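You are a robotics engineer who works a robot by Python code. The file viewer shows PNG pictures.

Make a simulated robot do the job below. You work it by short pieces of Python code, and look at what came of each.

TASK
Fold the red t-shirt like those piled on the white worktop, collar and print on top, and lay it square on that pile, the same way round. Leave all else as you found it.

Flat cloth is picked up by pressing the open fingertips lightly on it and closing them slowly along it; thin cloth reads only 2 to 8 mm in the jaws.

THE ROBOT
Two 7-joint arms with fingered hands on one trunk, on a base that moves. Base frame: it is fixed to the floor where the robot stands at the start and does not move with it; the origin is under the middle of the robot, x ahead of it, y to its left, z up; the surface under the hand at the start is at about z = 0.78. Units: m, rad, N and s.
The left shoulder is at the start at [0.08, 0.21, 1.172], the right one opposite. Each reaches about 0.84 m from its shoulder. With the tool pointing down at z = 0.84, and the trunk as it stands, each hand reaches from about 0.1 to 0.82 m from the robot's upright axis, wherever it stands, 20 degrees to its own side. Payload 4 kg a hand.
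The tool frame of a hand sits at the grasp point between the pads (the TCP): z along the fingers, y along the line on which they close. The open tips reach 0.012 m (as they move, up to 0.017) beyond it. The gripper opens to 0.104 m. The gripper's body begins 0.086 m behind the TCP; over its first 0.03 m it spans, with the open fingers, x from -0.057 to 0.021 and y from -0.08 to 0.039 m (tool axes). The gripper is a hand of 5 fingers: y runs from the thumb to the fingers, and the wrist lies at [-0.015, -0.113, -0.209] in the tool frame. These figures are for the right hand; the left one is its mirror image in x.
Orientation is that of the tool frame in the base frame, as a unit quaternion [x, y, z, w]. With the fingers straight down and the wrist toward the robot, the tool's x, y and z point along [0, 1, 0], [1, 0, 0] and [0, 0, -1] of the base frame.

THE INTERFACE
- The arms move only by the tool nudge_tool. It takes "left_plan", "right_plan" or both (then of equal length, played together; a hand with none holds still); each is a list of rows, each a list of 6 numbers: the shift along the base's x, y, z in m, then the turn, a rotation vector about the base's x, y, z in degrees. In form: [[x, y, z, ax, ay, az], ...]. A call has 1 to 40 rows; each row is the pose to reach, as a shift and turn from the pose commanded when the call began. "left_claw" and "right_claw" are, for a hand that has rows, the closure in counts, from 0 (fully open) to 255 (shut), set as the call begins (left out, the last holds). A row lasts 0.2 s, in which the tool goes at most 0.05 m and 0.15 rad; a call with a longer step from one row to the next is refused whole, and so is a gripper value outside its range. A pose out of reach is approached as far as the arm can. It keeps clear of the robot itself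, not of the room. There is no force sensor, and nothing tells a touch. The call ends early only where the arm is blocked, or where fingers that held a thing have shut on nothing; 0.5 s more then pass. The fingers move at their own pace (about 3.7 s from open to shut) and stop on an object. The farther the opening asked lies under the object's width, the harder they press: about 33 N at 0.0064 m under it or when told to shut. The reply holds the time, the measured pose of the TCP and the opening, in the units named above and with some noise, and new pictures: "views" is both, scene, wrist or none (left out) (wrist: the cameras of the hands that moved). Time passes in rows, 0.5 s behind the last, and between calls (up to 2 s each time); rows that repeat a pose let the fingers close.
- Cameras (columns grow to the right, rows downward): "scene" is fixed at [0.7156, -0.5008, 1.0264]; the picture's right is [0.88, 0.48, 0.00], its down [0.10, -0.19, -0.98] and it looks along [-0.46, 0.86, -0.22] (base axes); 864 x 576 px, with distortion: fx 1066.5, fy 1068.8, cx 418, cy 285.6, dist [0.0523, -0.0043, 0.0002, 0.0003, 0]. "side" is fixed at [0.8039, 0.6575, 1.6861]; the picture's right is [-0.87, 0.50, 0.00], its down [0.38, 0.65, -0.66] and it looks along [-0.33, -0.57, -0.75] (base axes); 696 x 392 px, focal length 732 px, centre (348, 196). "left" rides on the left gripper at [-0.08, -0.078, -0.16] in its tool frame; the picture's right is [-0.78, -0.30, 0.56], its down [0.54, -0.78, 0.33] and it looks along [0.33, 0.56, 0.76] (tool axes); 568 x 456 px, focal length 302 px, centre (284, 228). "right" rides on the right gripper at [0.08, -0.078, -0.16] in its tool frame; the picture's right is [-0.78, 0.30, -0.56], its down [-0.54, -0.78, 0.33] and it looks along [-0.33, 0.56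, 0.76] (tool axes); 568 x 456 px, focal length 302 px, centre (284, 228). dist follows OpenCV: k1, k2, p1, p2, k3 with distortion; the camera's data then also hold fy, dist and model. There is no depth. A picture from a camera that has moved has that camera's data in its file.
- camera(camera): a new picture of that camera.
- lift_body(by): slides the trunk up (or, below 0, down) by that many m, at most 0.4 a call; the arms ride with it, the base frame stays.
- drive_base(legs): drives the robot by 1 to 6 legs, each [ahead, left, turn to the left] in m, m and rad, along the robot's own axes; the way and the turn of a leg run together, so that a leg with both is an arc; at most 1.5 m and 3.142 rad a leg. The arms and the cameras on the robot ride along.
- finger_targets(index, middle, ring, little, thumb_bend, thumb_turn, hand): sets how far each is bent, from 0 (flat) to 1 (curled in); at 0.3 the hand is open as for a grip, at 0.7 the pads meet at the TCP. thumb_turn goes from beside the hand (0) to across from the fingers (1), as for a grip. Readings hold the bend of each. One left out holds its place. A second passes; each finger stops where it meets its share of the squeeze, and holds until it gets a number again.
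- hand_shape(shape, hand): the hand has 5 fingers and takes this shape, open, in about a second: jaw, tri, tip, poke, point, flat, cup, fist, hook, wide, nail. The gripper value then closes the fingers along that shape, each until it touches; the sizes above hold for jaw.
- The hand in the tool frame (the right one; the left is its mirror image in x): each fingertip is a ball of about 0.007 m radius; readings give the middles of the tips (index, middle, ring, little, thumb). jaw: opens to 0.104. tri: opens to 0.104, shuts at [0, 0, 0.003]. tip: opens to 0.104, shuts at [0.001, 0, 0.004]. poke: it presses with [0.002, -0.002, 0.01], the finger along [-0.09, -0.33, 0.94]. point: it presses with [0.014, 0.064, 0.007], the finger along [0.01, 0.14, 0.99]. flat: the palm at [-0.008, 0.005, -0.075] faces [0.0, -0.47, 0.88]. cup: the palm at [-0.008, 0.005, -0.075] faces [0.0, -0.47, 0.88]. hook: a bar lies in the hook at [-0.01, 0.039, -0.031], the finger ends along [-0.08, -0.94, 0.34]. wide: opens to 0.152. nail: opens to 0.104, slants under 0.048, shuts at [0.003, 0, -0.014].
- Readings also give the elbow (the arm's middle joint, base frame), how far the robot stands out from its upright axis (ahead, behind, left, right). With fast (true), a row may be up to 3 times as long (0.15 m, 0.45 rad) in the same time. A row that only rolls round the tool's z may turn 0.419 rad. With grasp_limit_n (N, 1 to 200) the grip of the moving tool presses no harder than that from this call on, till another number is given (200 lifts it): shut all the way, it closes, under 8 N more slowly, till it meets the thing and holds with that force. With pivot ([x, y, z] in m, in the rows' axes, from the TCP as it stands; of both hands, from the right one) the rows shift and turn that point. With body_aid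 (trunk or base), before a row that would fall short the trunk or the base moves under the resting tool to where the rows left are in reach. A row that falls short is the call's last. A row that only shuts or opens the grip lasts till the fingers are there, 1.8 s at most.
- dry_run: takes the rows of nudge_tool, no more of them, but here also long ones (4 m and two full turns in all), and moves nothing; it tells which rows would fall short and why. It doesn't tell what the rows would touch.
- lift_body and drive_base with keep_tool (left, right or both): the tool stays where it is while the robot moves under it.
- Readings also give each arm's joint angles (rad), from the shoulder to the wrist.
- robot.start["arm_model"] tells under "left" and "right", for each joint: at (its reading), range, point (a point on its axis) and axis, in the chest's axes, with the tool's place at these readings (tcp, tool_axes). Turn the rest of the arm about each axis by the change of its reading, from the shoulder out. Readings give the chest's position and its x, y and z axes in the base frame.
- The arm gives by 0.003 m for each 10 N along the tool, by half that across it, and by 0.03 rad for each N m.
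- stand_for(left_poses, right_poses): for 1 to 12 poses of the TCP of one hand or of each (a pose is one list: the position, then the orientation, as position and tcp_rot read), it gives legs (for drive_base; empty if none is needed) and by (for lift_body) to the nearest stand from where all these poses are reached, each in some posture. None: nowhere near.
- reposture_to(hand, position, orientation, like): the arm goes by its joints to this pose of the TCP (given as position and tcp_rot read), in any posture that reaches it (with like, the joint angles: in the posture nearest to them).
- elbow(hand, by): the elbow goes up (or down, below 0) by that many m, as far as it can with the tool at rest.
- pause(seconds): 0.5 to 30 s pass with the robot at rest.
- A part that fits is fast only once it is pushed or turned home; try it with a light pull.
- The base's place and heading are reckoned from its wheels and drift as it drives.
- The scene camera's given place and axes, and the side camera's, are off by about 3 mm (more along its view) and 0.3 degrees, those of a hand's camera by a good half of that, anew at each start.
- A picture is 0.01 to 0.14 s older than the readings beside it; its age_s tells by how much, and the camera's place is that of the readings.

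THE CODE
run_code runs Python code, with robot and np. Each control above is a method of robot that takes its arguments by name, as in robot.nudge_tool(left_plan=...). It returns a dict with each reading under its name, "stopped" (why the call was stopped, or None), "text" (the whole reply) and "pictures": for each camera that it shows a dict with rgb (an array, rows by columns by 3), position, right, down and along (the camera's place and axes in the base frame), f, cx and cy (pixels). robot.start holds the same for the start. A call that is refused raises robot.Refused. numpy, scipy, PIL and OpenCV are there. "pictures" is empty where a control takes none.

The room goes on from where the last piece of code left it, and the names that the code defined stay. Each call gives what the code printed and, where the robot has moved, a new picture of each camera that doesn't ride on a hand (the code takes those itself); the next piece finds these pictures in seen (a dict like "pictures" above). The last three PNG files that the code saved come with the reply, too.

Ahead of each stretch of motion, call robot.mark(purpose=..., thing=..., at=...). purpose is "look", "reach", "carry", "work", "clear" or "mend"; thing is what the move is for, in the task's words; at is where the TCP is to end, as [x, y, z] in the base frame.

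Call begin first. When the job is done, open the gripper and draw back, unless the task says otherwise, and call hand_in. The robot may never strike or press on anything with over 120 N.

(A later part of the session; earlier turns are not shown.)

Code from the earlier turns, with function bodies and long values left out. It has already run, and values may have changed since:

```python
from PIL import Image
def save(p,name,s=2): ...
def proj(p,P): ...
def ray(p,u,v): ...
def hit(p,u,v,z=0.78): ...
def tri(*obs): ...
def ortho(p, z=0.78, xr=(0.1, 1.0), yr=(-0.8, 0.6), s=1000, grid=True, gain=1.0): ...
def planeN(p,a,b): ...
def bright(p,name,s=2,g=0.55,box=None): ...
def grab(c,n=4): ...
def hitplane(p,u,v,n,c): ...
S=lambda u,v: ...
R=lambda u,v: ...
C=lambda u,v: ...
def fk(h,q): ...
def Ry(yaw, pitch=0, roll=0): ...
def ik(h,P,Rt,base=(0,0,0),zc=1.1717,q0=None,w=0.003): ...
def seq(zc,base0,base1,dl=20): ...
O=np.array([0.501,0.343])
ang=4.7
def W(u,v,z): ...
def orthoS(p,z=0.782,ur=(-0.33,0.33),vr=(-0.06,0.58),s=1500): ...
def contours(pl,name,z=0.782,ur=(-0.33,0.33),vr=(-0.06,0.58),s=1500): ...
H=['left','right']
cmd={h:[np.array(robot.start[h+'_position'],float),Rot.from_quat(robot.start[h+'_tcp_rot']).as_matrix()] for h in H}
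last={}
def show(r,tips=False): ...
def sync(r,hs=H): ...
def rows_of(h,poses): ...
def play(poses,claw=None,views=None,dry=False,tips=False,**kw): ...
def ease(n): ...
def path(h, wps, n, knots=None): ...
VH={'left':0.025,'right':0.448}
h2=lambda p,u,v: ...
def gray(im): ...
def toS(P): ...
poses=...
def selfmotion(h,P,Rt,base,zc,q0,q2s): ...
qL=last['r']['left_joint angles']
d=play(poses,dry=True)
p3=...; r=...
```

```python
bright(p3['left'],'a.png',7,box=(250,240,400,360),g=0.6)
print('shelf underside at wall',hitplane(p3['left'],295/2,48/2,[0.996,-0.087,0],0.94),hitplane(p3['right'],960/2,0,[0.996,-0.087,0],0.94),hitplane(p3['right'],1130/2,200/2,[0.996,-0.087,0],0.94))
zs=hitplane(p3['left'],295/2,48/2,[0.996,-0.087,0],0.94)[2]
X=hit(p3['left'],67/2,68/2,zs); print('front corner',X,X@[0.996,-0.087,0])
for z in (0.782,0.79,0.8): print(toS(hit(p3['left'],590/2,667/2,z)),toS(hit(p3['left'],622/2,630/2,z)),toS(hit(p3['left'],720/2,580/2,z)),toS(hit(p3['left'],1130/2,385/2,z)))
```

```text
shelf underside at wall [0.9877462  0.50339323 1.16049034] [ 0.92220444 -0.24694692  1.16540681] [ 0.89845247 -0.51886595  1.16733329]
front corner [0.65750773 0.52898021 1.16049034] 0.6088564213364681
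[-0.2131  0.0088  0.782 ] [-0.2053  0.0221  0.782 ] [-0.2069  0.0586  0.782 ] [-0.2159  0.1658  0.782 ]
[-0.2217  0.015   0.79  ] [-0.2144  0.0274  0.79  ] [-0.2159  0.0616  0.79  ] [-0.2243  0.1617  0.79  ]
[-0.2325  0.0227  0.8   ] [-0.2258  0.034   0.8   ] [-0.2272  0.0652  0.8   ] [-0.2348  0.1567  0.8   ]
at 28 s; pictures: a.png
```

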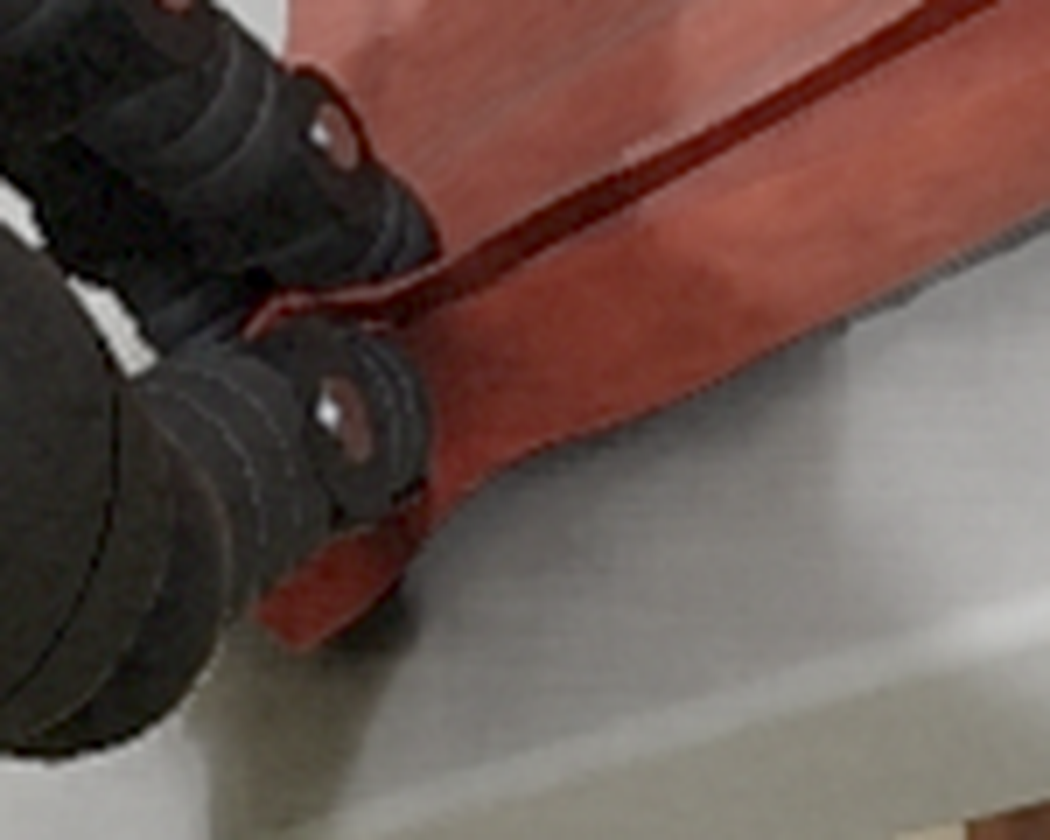

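```python
robot.mark(purpose='clear',thing='red t-shirt, near fold',at=W(-0.11,0.45,0.90).tolist())
poses={}
for h in H:
    P0,R0h=cmd[h]
    a=[(P0+np.array([0,0,0.0014*(i+1)]),R0h) for i in range(5)]
    sv=cmd[h]; cmd[h]=[a[-1][0],a[-1][1]]
    a+=path(h,[(P0+np.array([0.005,0,0.04]),Ry(ang,-20)),(W(-0.12,VH[h],0.90),Ry(ang))],9)
    cmd[h]=sv; poses[h]=a
r=play(poses,claw=130)
p4={c:grab(c,4) for c in ['left','right','side','scene']}
bright(p4['left'],'a.png',2);bright(p4['right'],'b.png',2);contours([p4['side'],p4['left'],p4['right']],'c.png',0.785)
```

```text
t 31.2 stopped None
  left [0.383  0.3083 0.9013] err mm [-0.5  0.   1.3] rot [ 0.2  0.  -0.5] w 0.0508 q [ 1.19  0.33 -1.19  1.65  0.23 -1.12  0.13] bend [0.5, 0.5, 0.5, 0.5, 0.5, 1.0]
  right [ 0.4169 -0.1137  0.901 ] err mm [-1.2 -0.4  1. ] rot [-0.   0.2 -0.2] w 0.0511 q [-0.07  0.26 -0.06  1.53 -0.02 -1.14  0.06] bend [0.5, 0.5, 0.5, 0.5, 0.51, 1.0]
at 31 s; pictures: scene, side, a.png, b.png, c.png
```

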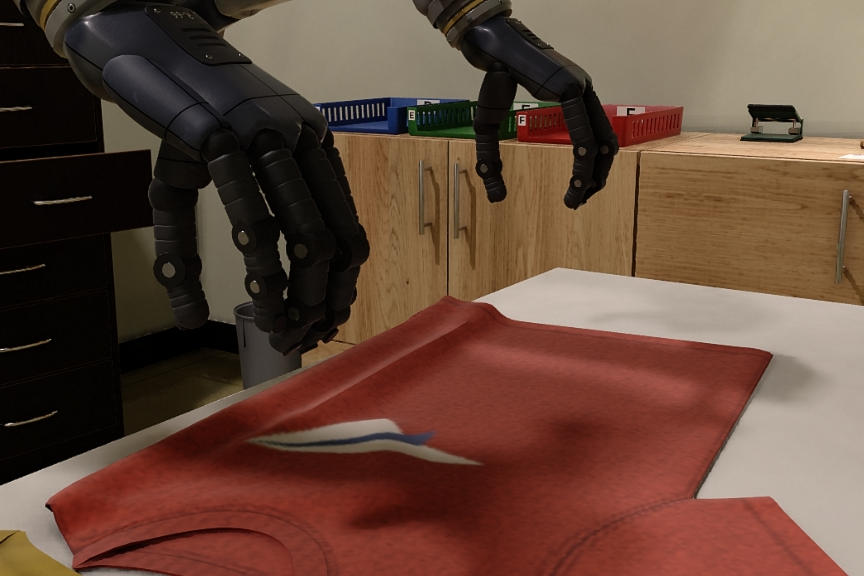

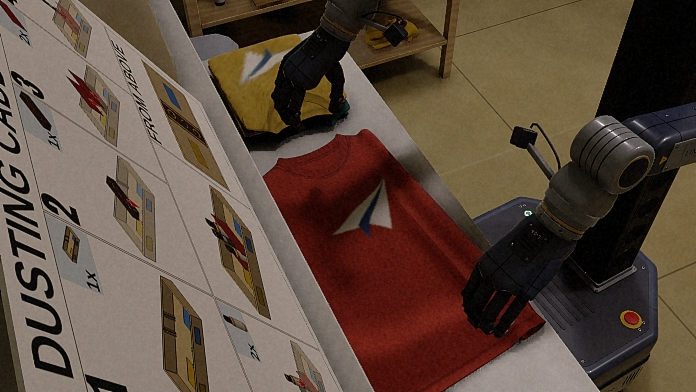

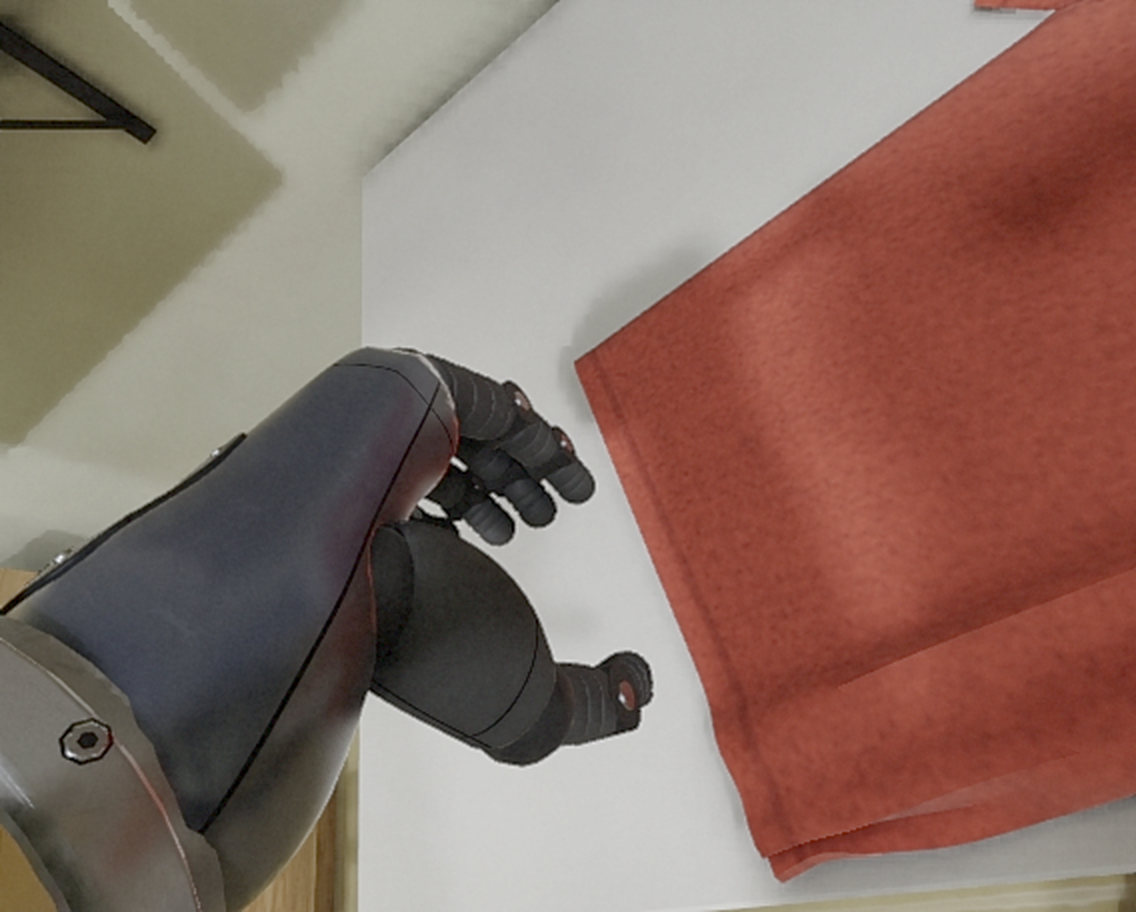

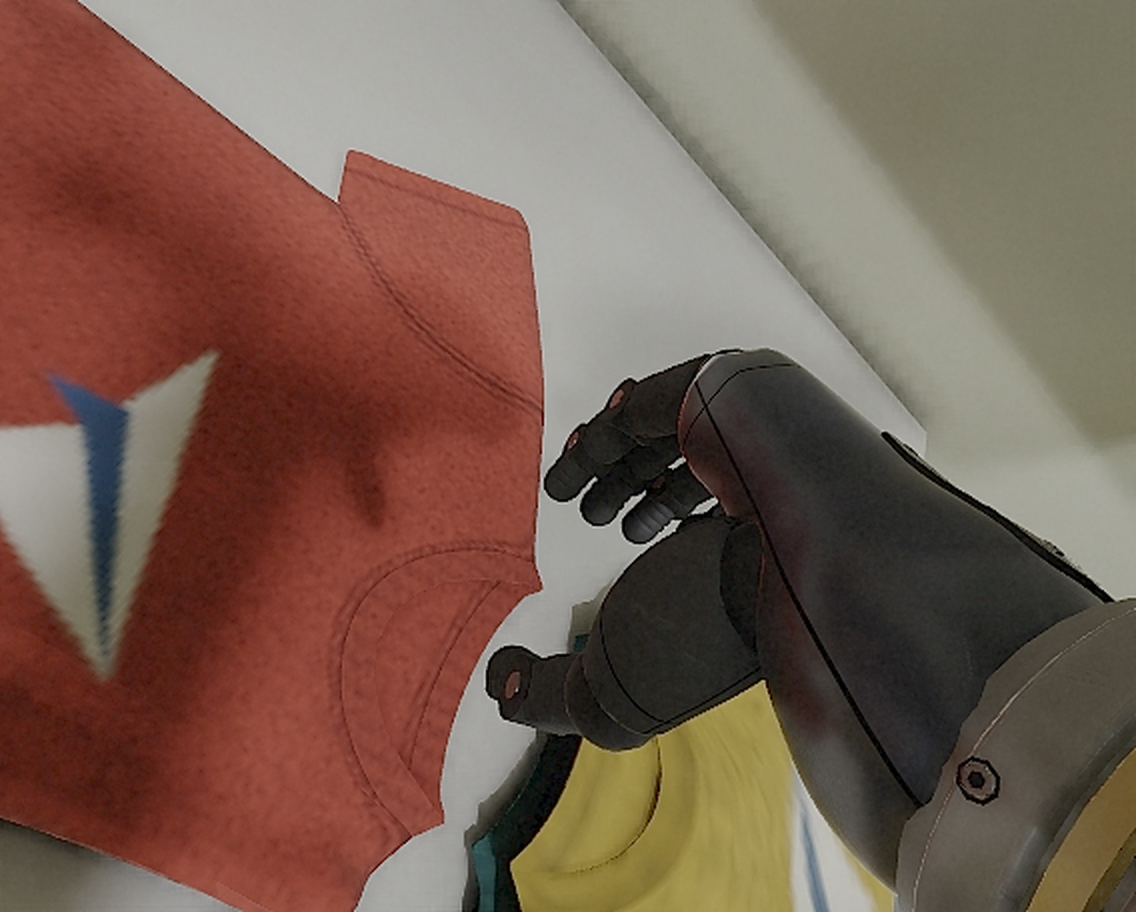

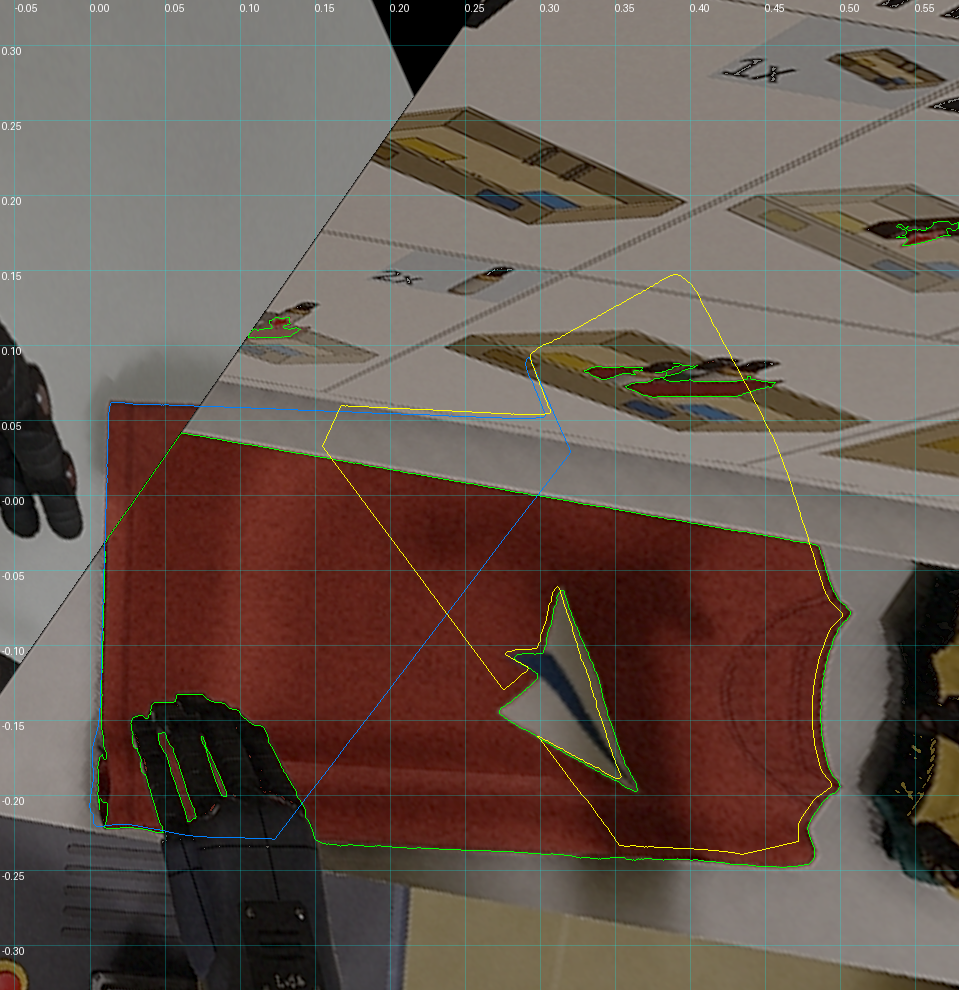

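```python
bright(p4['scene'],'a.png',2.5,box=(20,270,560,576),g=0.55)
Image.fromarray((255*(np.vstack([orthoS(p4['left'],0.787,(-0.27,0.17),(-0.04,0.54),1500),orthoS(p4['right'],0.787,(-0.27,0.17),(-0.04,0.54),1500)])/255.)**0.6).astype('u1')).save('b.png')
print('hem corner',tri(h2(p4['left'],765,857),(p4['scene'],445,296),(p4['side'],545,322)))
print('far hem corner',tri(h2(p4['left'],574,362),(p4['scene'],773,352)), toS(hit(p4['left'],287,181,0.782)))
print('nose',tri(h2(p4['right'],105,683),(p4['scene'],247,440),(p4['side'],384,177)))
print('wing',tri(h2(p4['right'],218,351),(p4['scene'],483,464),(p4['side'],332,235)))
print('wing2',tri((p4['scene'],388,419),(p4['side'],392,227)))
print('collar far',toS(hit(p4['right'],271,295,0.782)),'near',toS(hit(p4['right'],222,412,0.785)),'armpit',toS(hit(p4['right'],169,101,0.782)))
```

```text
hem corner (array([0.29400781, 0.32153519, 0.80695549]), [0.005530706028980732, 0.0042012647374926534, 0.0027710319807500794])
far hem corner (array([0.57111604, 0.33809229, 0.78732363]), [0.007076091196655943, 0.007076091196656102]) [0.0645 0.0125 0.782 ]
nose (array([ 0.34053493, -0.02589193,  0.80023281]), [0.0014720073434255515, 0.0029741902113099134, 0.0017162660728227623])
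wing (array([0.46893982, 0.02844528, 0.78835027]), [0.0028054310432349427, 0.003015357979565721, 0.0004188132929545322])
wing2 (array([0.38386526, 0.06602465, 0.79240124]), [0.0030716802470161474, 0.003071680247016137])
collar far [-0.0794  0.5042  0.782 ] near [-0.1942  0.4957  0.785 ] armpit [0.0588 0.3064 0.782 ]
at 31 s; pictures: a.png, b.png
```

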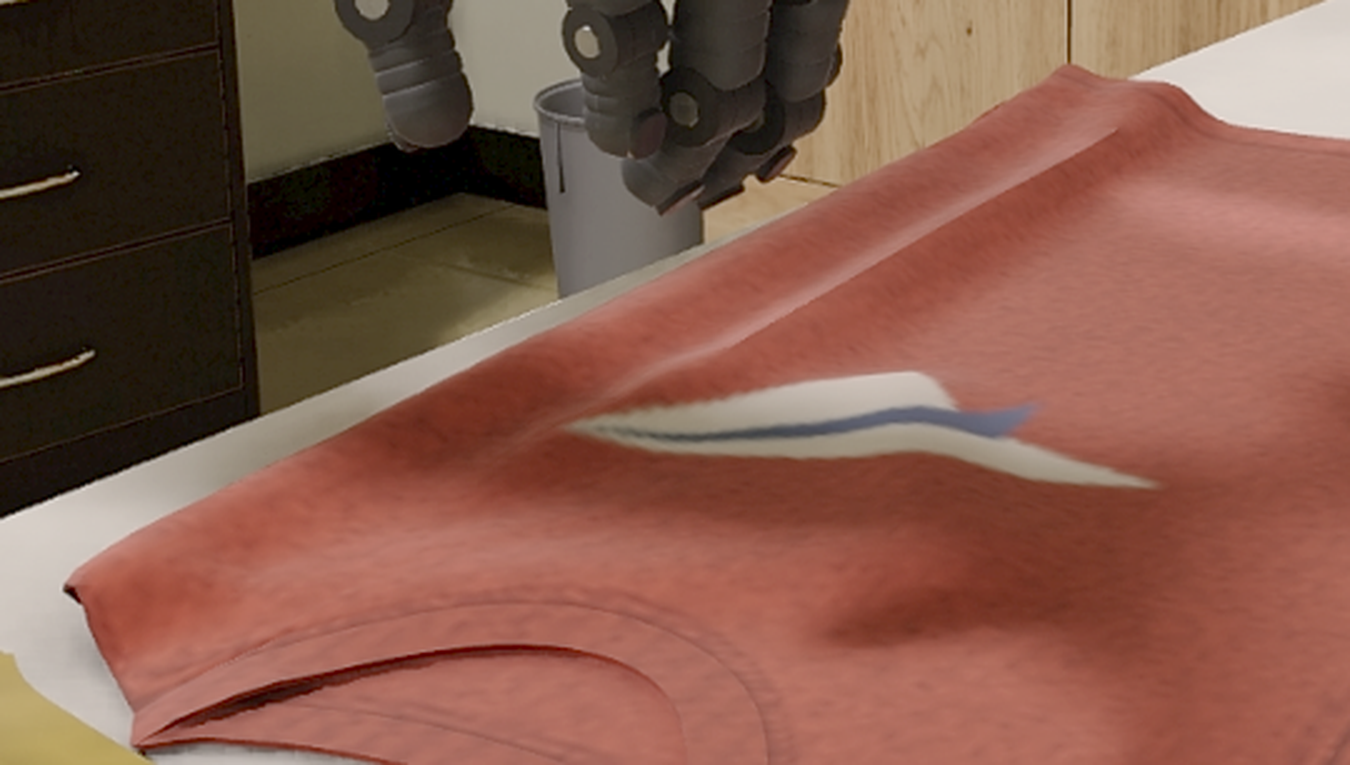

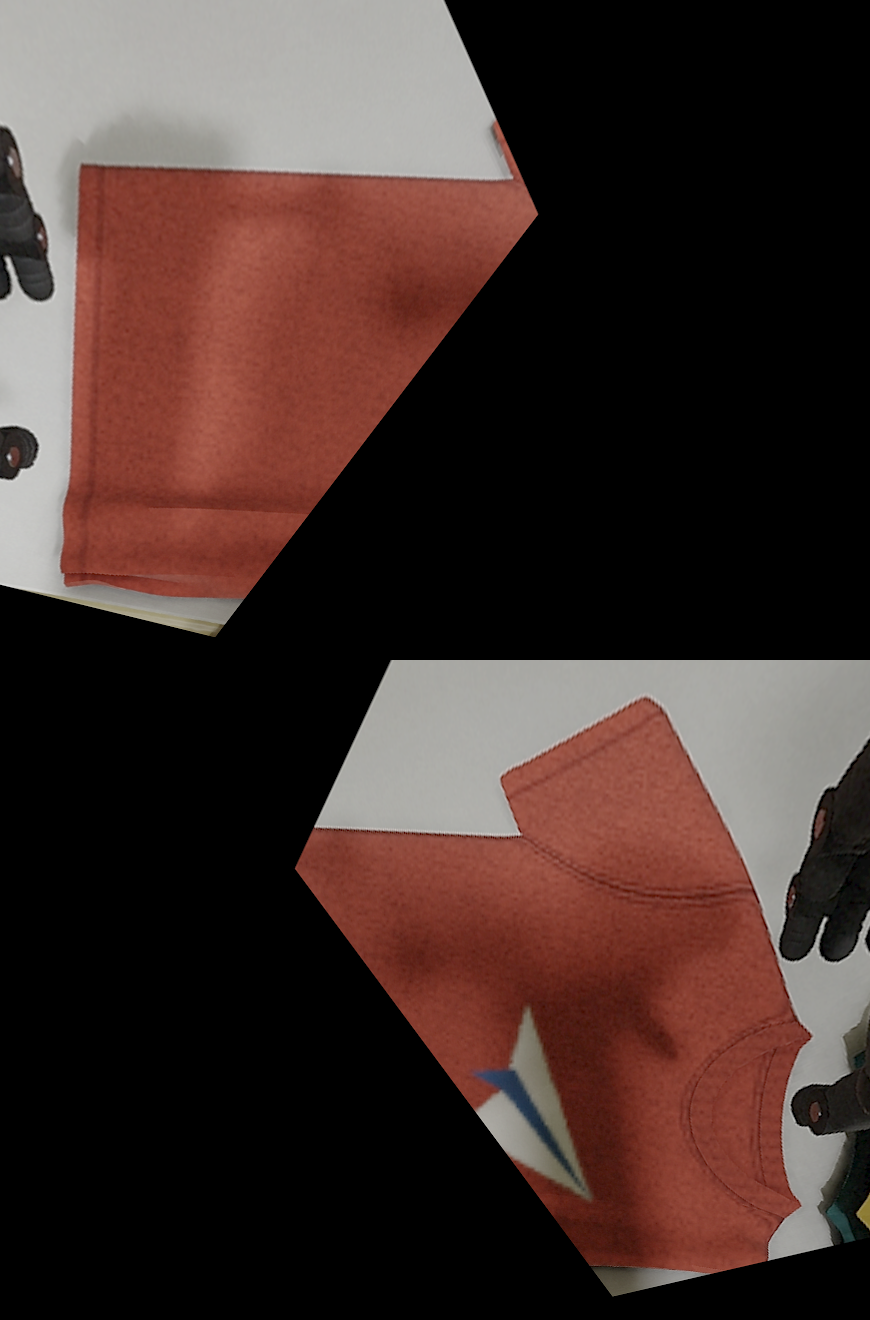

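```python
O1,ang1=O.copy(),ang
O=W(-0.1175,0.007,0)[:2]; ang=2.5
eu=np.array([np.cos(np.radians(ang)),np.sin(np.radians(ang))]); ev=np.array([eu[1],-eu[0]])
print(O,'far hem',toS(hit(p4['left'],287,181,0.782)),'collar',toS(hit(p4['right'],271,295,0.782)),toS(hit(p4['right'],222,412,0.785)),'armpit',toS(hit(p4['right'],169,101,0.782)))
far=[(0.097,0.825,0),(0.097,0.79,0),(0.07,0.87,0),(0.0,0.94,0),(-0.08,0.97,0),(-0.02,0.925,0),(0.04,0.86,10),(0.09,0.825,20),(0.125,0.805,20)]
d=play({h:[(W(u,VH[h],z),Ry(ang,pt)) for u,z,pt in far] for h in H},dry=True)
```

```text
[0.38446868 0.32639576] far hem [ 0.1821 -0.0015  0.782 ] collar [0.0571 0.4954 0.782 ] [-0.0579  0.4912  0.785 ] armpit [0.1877 0.2924 0.782 ]
right hand would fall short: row 9 (row 9: joint 4 at its end (1 is at the shoulder); short by 0.004 m and 0.0 rad; the last pose is in reach with the trunk moved by -0.15 m; with body_aid the robot looks for a place from which the rows are in reach)
left fingertips at the last pose, as now bent (base frame): [[0.539, 0.302, 0.791], [0.539, 0.319, 0.791], [0.54, 0.335, 0.795], [0.545, 0.35, 0.805], [0.478, 0.305, 0.814]]
right fingertips at the last pose, as now bent (base frame): [[0.558, -0.109, 0.791], [0.558, -0.126, 0.791], [0.56, -0.142, 0.795], [0.567, -0.157, 0.805], [0.495, -0.117, 0.814]]
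at 31 s; pictures: scene, side
```

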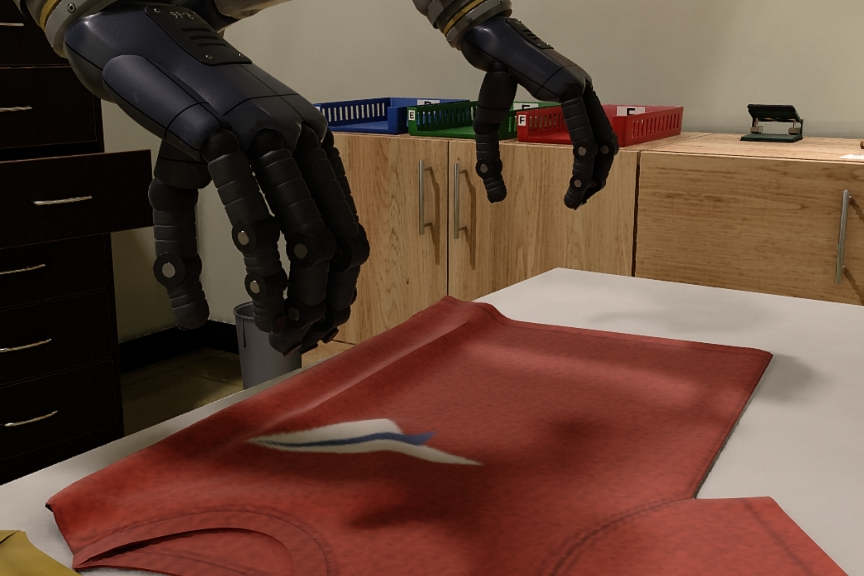

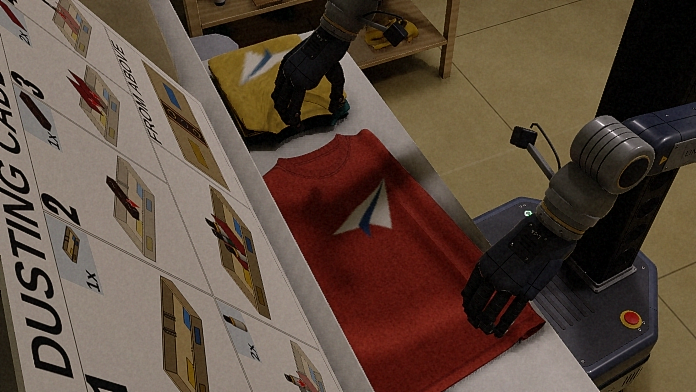

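```python
UF=0.097
robot.mark(purpose='reach',thing='red t-shirt, far fold line at hem and shoulder',at=W(UF,0.446,0.793).tolist())
VH={'left':0.024,'right':0.446}
poses={h:path(h,[(W(0.08,VH[h],0.85),Ry(ang)),(W(UF,VH[h],0.806),Ry(ang))],8)+[(W(UF,VH[h],z),Ry(ang)) for z in (0.798,0.7935,0.7908)] for h in H}
r=play(poses,views='wrist')
bright(r['pictures']['left'],'a.png',1.5);bright(r['pictures']['right'],'b.png',1.5)
print(r['left_elbow'])
```

```text
t 33.7 stopped None
  left [0.4822 0.3073 0.7926] err mm [-0.2  0.7  1.8] rot [ 0.1 -0.1 -0.1] w 0.0509 q [ 0.7   0.62 -1.08  0.91  0.4  -0.65  0.26] bend [0.5, 0.51, 0.5, 0.5, 0.5, 1.0]
  right [ 0.5005 -0.1151  0.7935] err mm [-0.3 -0.2  2.7] rot [-0.3 -0.3  0. ] w 0.0511 q [-0.08  0.52 -0.06  0.83 -0.05 -0.7   0.12] bend [0.51, 0.5, 0.5, 0.5, 0.5, 1.0]
[0.0759, 0.361, 1.071]
at 34 s; pictures: scene, side, a.png, b.png
```

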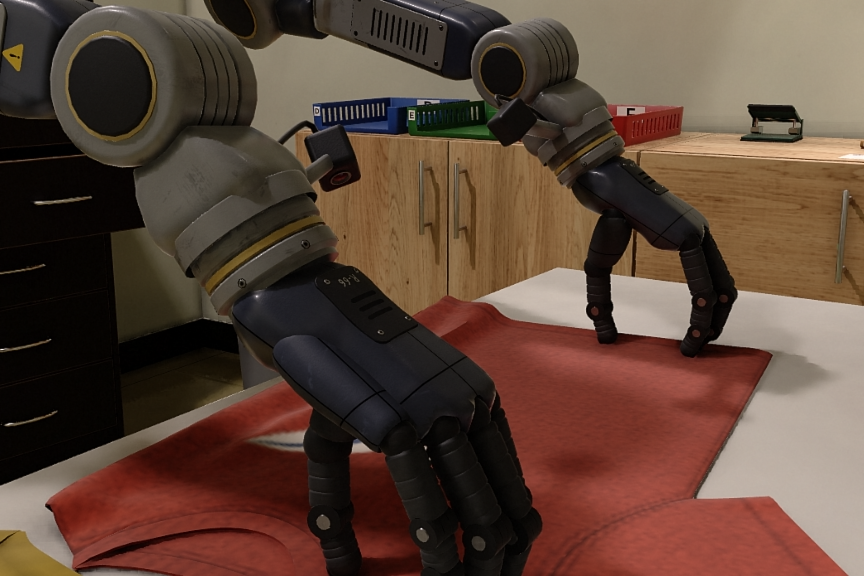

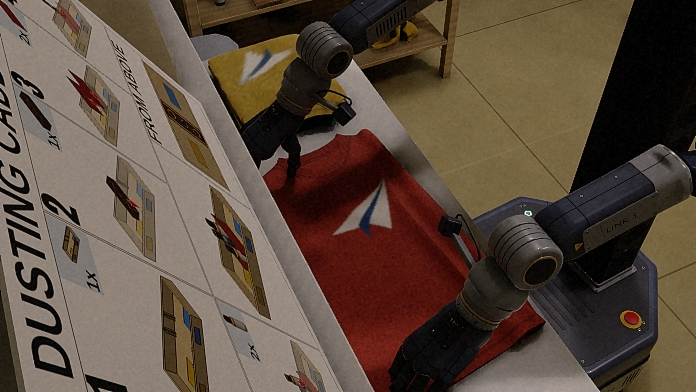

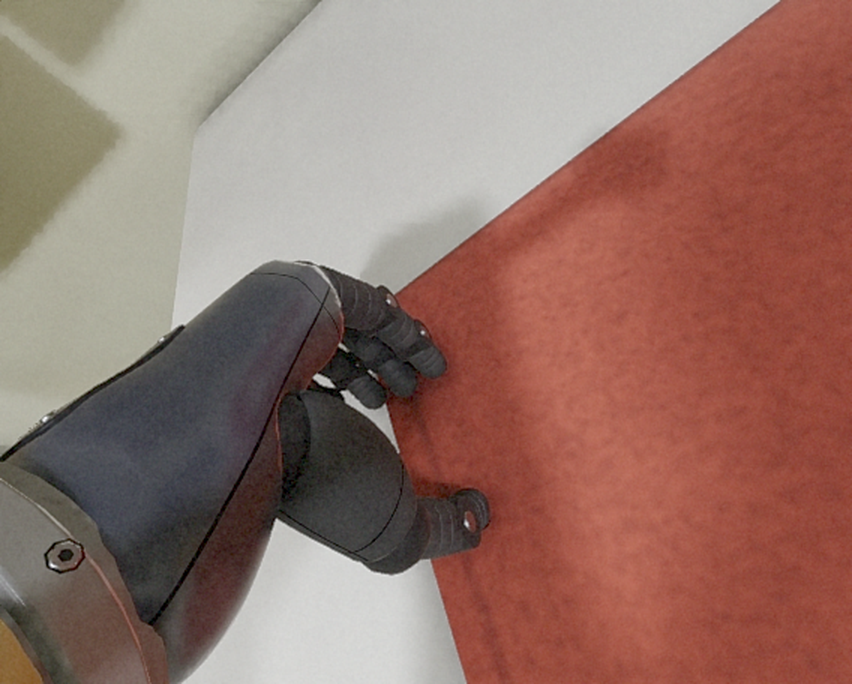

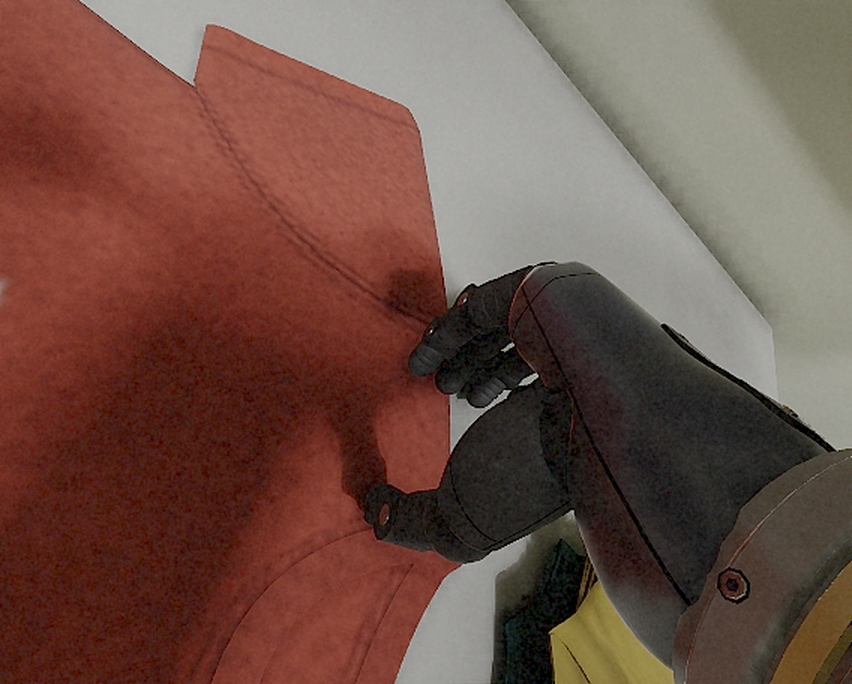

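```python
r=play({h:[(W(UF,VH[h],0.7905),Ry(ang))]*2 for h in H},claw=255)
robot.mark(purpose='work',thing='red t-shirt: fold the far side and sleeve under',at=W(0.135,0.448,0.805).tolist())
VT={'left':0.020,'right':0.450}
poses={h:path(h,[(W(0.088,VH[h],0.825),Ry(ang)),(W(0.055,VT[h],0.882),Ry(ang)),(W(0.0,VT[h],0.932),Ry(ang))],10) for h in H}
r=play(poses)
p3={c:grab(c,3) for c in ['left','right','side','scene']}
bright(p3['left'],'a.png',1.5);bright(p3['right'],'b.png',1.5);bright(p3['scene'],'c.png',1.5)
```

```text
t 36.9 stopped None
  left [0.4827 0.3066 0.7932] err mm [ 0.3 -0.   2.7] rot [ 0.  -0.2 -0.1] w 0.0 q [ 0.69  0.62 -1.08  0.91  0.4  -0.65  0.26] bend [0.68, 0.71, 0.72, 0.72, 0.7, 1.0]
  right [ 0.5006 -0.1153  0.7943] err mm [-0.2 -0.4  3.8] rot [-0.3 -0.5 -0.1] w 0.0 q [-0.08  0.52 -0.06  0.83 -0.05 -0.7   0.12] bend [0.7, 0.7, 0.72, 0.72, 0.68, 1.0]
t 39.4 stopped None
  left [0.3849 0.3064 0.9329] err mm [-0.4 -0.   0.9] rot [ 0.1 -0.1 -0.1] w 0.0 q [ 1.17  0.41 -1.18  1.71  0.3  -1.21  0.14] bend [0.68, 0.71, 0.72, 0.72, 0.71, 1.0]
  right [ 0.4029 -0.1237  0.933 ] err mm [-1.2 -0.5  1. ] rot [-0.2 -0.4 -0.1] w 0.0 q [-0.06  0.24 -0.06  1.66 -0.04 -1.25  0.08] bend [0.7, 0.7, 0.72, 0.72, 0.68, 1.0]
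at 41 s; pictures: scene, side, a.png, b.png, c.png
```

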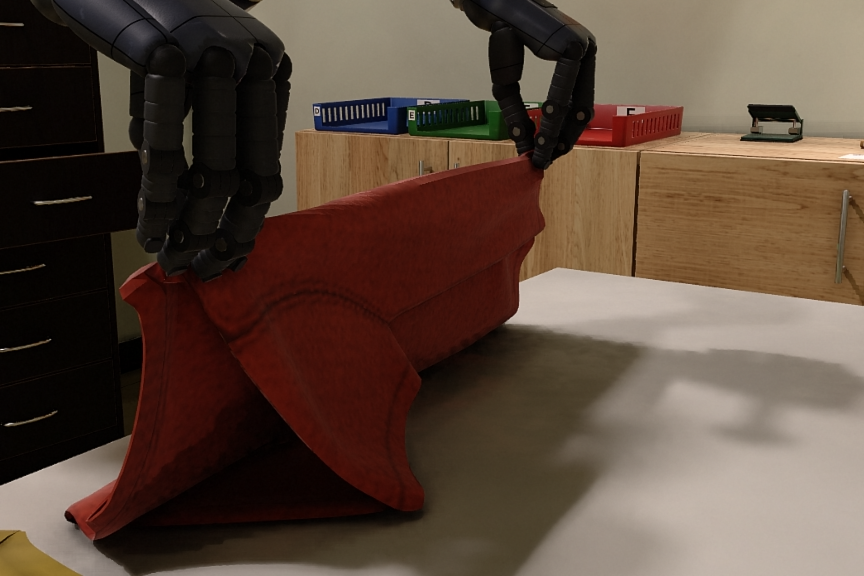

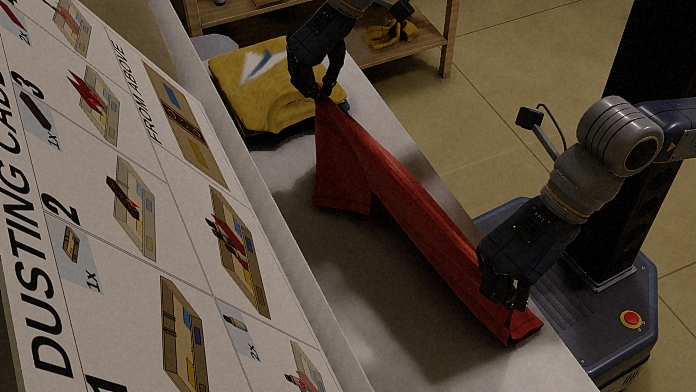

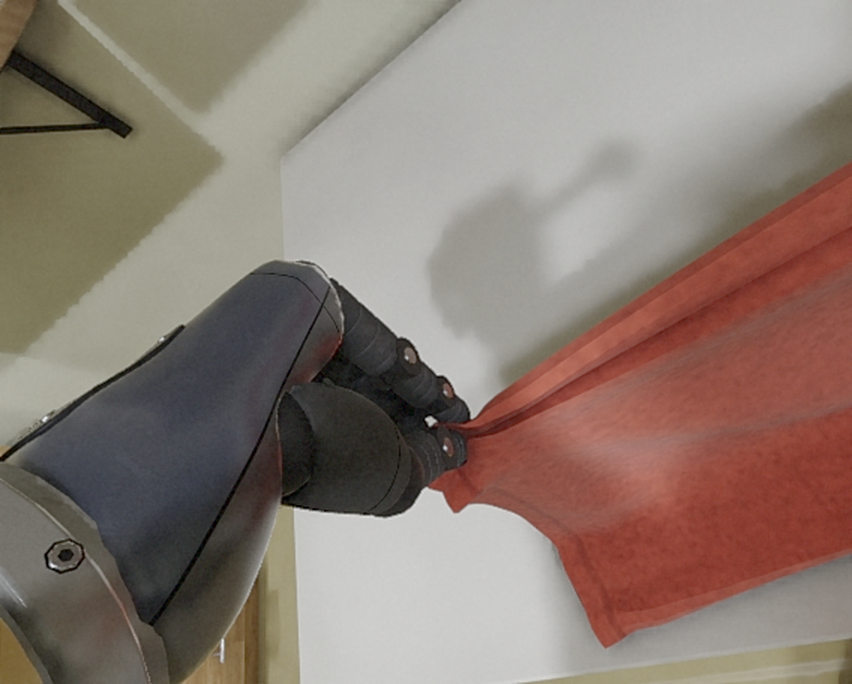

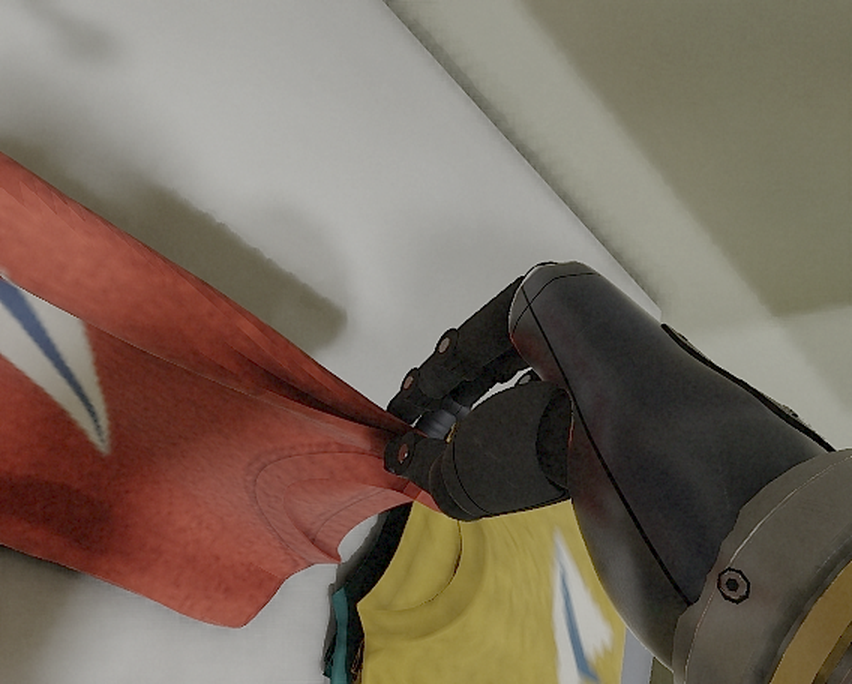

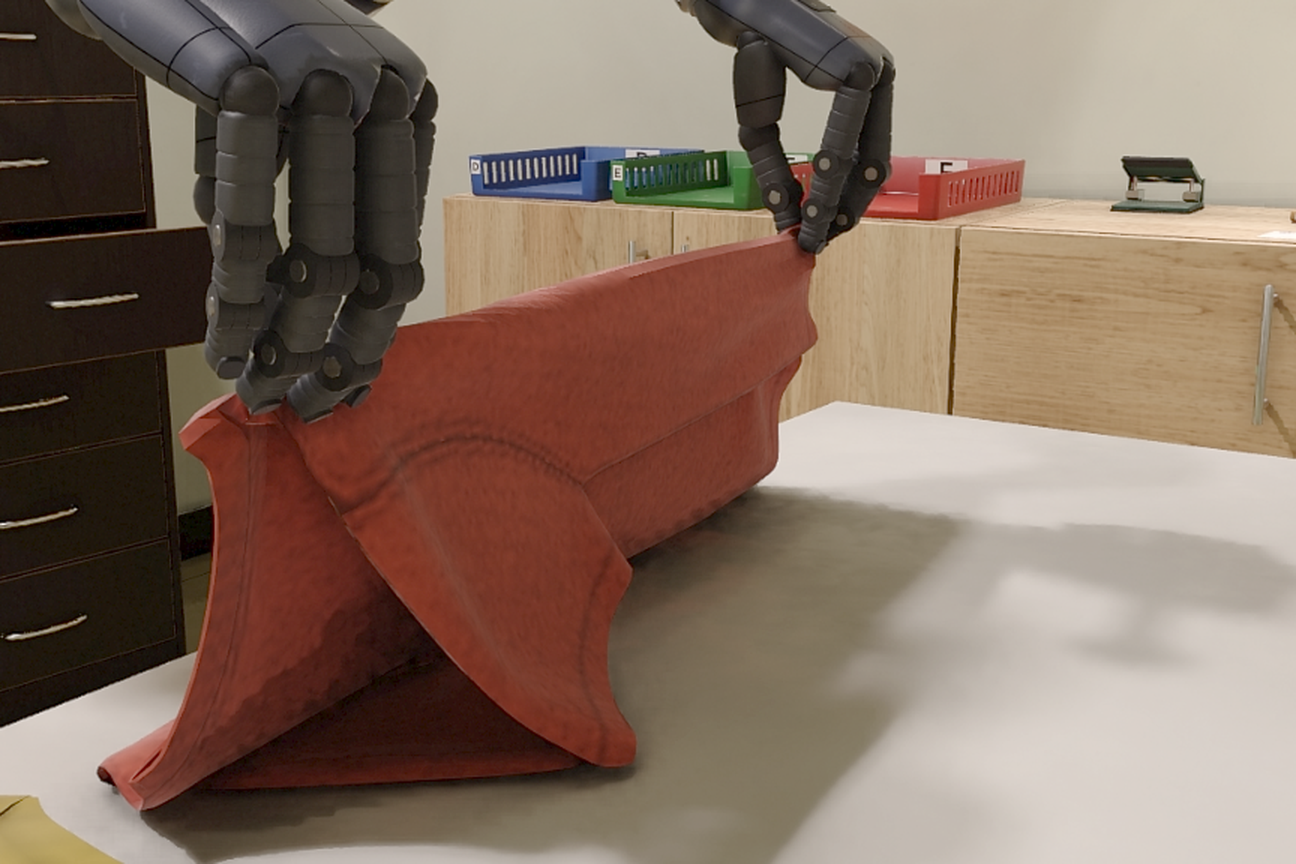

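```python
print('tip',toS(tri((p3['scene'],422,510),(p3['side'],316,204))[0]))
print('near fold',toS(hit(p3['left'],608/1.5,647/1.5,0.795)),toS(hit(p3['right'],243/1.5,628/1.5,0.795)))
poses={h:path(h,[(W(-0.035,VT[h],0.958),Ry(ang)),(W(-0.062,VT[h],0.972),Ry(ang))],6) for h in H}
r=play(poses)
p3={c:grab(c,3) for c in ['left','right','side','scene']}
bright(p3['left'],'a.png',1.5);bright(p3['right'],'b.png',1.5);bright(p3['scene'],'c.png',1.5)
```

```text
tip [0.0635 0.3678 0.7889]
near fold [-0.0997  0.0069  0.795 ] [-0.0915  0.46    0.795 ]
t 45.8 stopped None
  left [0.3224 0.3027 0.9729] err mm [-1.  -1.   0.9] rot [ 0.   0.  -0.1] w 0.0 q [ 1.43  0.21 -1.26  2.    0.24 -1.4  -0.02] bend [0.68, 0.71, 0.72, 0.72, 0.71, 1.0]
  right [ 0.3417 -0.1261  0.9732] err mm [-0.5 -0.2  1.2] rot [-0.3 -0.3 -0.1] w 0.0 q [-0.07  0.12 -0.06  1.96 -0.05 -1.42  0.08] bend [0.7, 0.7, 0.72, 0.72, 0.68, 1.0]
at 47 s; pictures: scene, side, a.png, b.png, c.png
```

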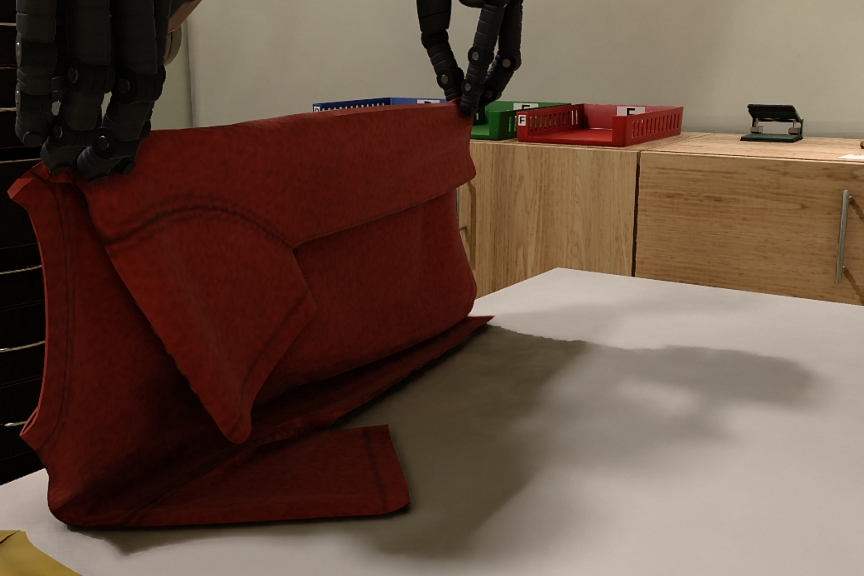

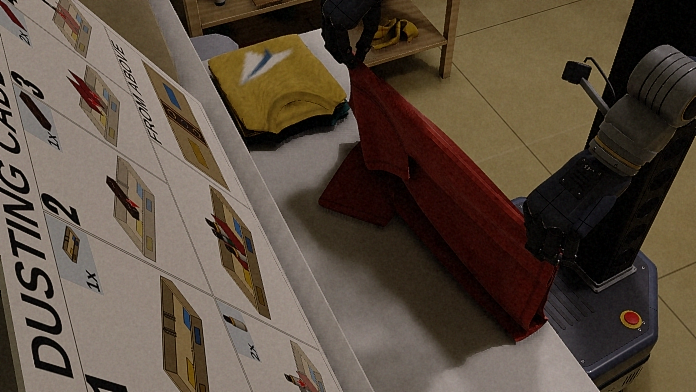

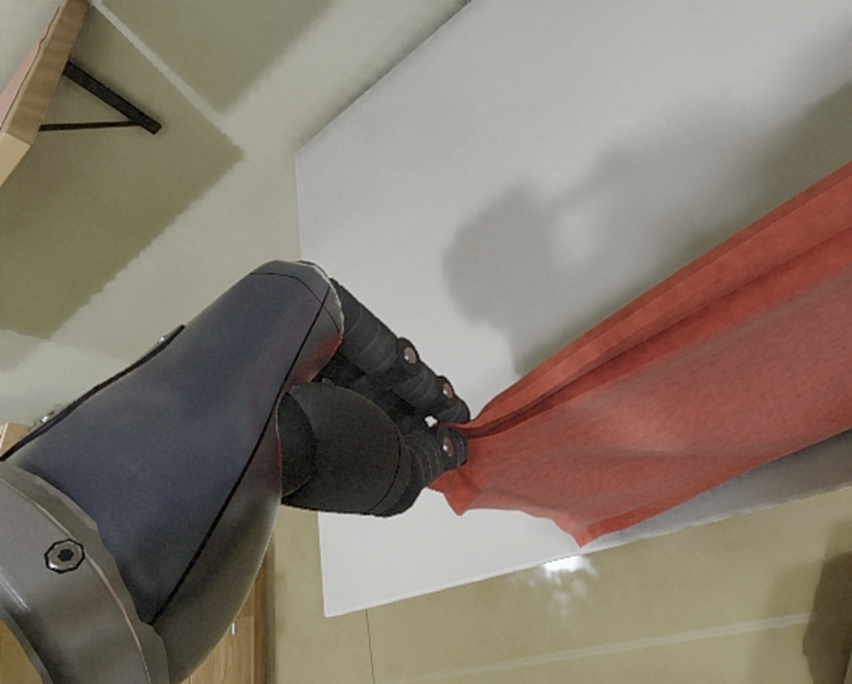

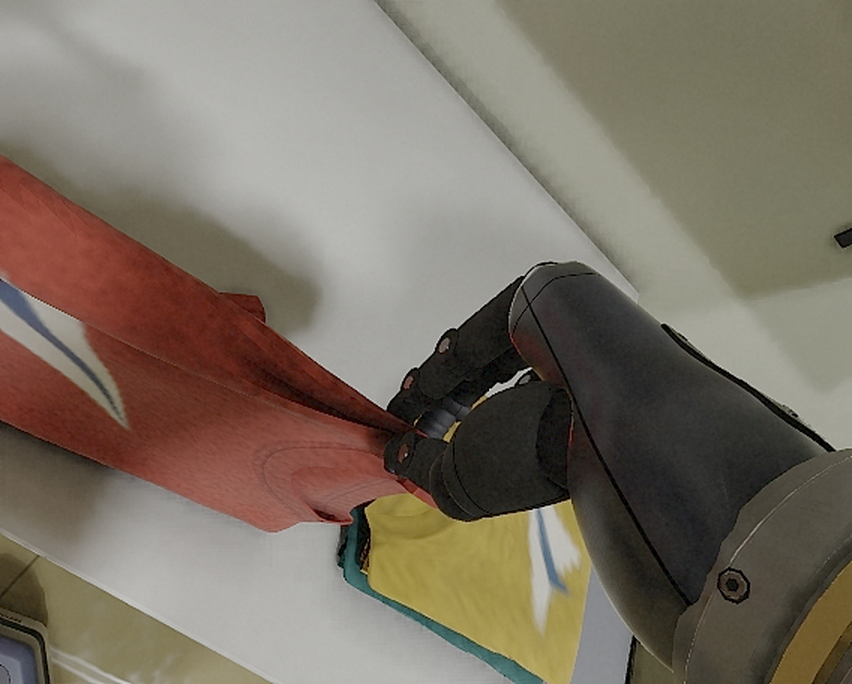

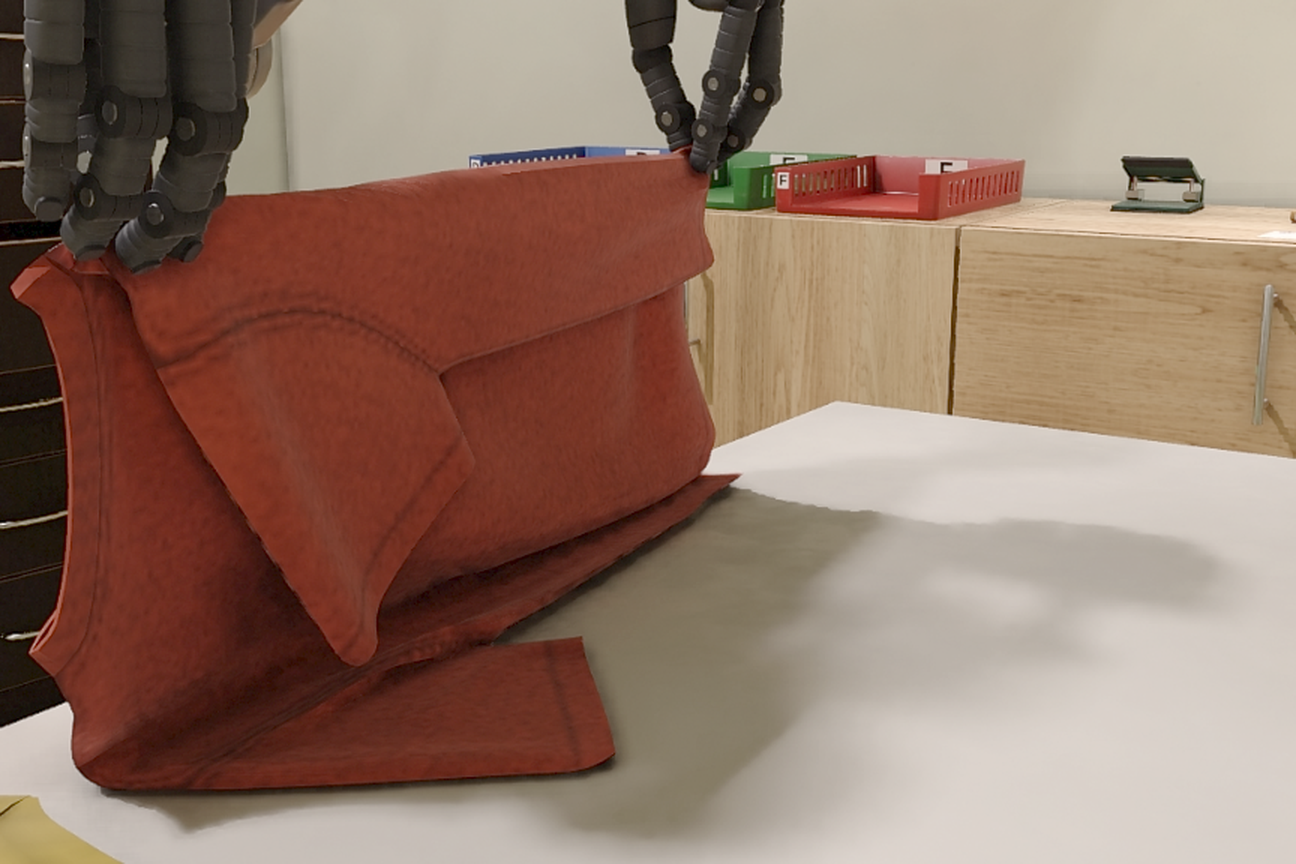

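```python
X,e=tri((p3['scene'],238,443),(p3['side'],368,168)); print('tip',toS(X),e)
print(toS(hitplane(p3['scene'],238,443,[ev[0],ev[1],0],ev@O+0.375)))
print('near sleeve tip',toS(hit(p3['side'],319,204,0.783)),'hem flap',toS(hit(p3['side'],515,341,0.785)))
poses={'right':path('right',[(W(-0.052,0.450,0.948),Ry(ang,8)),(W(-0.015,0.450,0.922),Ry(ang,10)),(W(0.03,0.450,0.885),Ry(ang,10))],10,knots=[0,0.25,0.6,1]),
       'left':path('left',[(W(-0.052,0.020,0.948),Ry(ang,8)),(W(-0.018,0.020,0.922),Ry(ang,12)),(W(0.022,0.020,0.885),Ry(ang,16))],10,knots=[0,0.25,0.6,1])}
d=play(poses,dry=True)
```

```text
tip [-0.0446  0.3753  0.809 ] [0.000689303491907857, 0.0006893034919078187]
[-0.0442  0.375   0.8086]
near sleeve tip [0.0528 0.3717 0.783 ] hem flap [-0.0467  0.0053  0.785 ]
every row is in reach
left fingertips at the last pose, as now bent (base frame): [[0.41, 0.3, 0.88], [0.407, 0.318, 0.881], [0.405, 0.334, 0.886], [0.411, 0.35, 0.898], [0.398, 0.307, 0.885]]
right fingertips at the last pose, as now bent (base frame): [[0.437, -0.115, 0.881], [0.437, -0.132, 0.879], [0.434, -0.15, 0.886], [0.438, -0.164, 0.898], [0.421, -0.123, 0.885]]
at 47 s; pictures: scene, side
```

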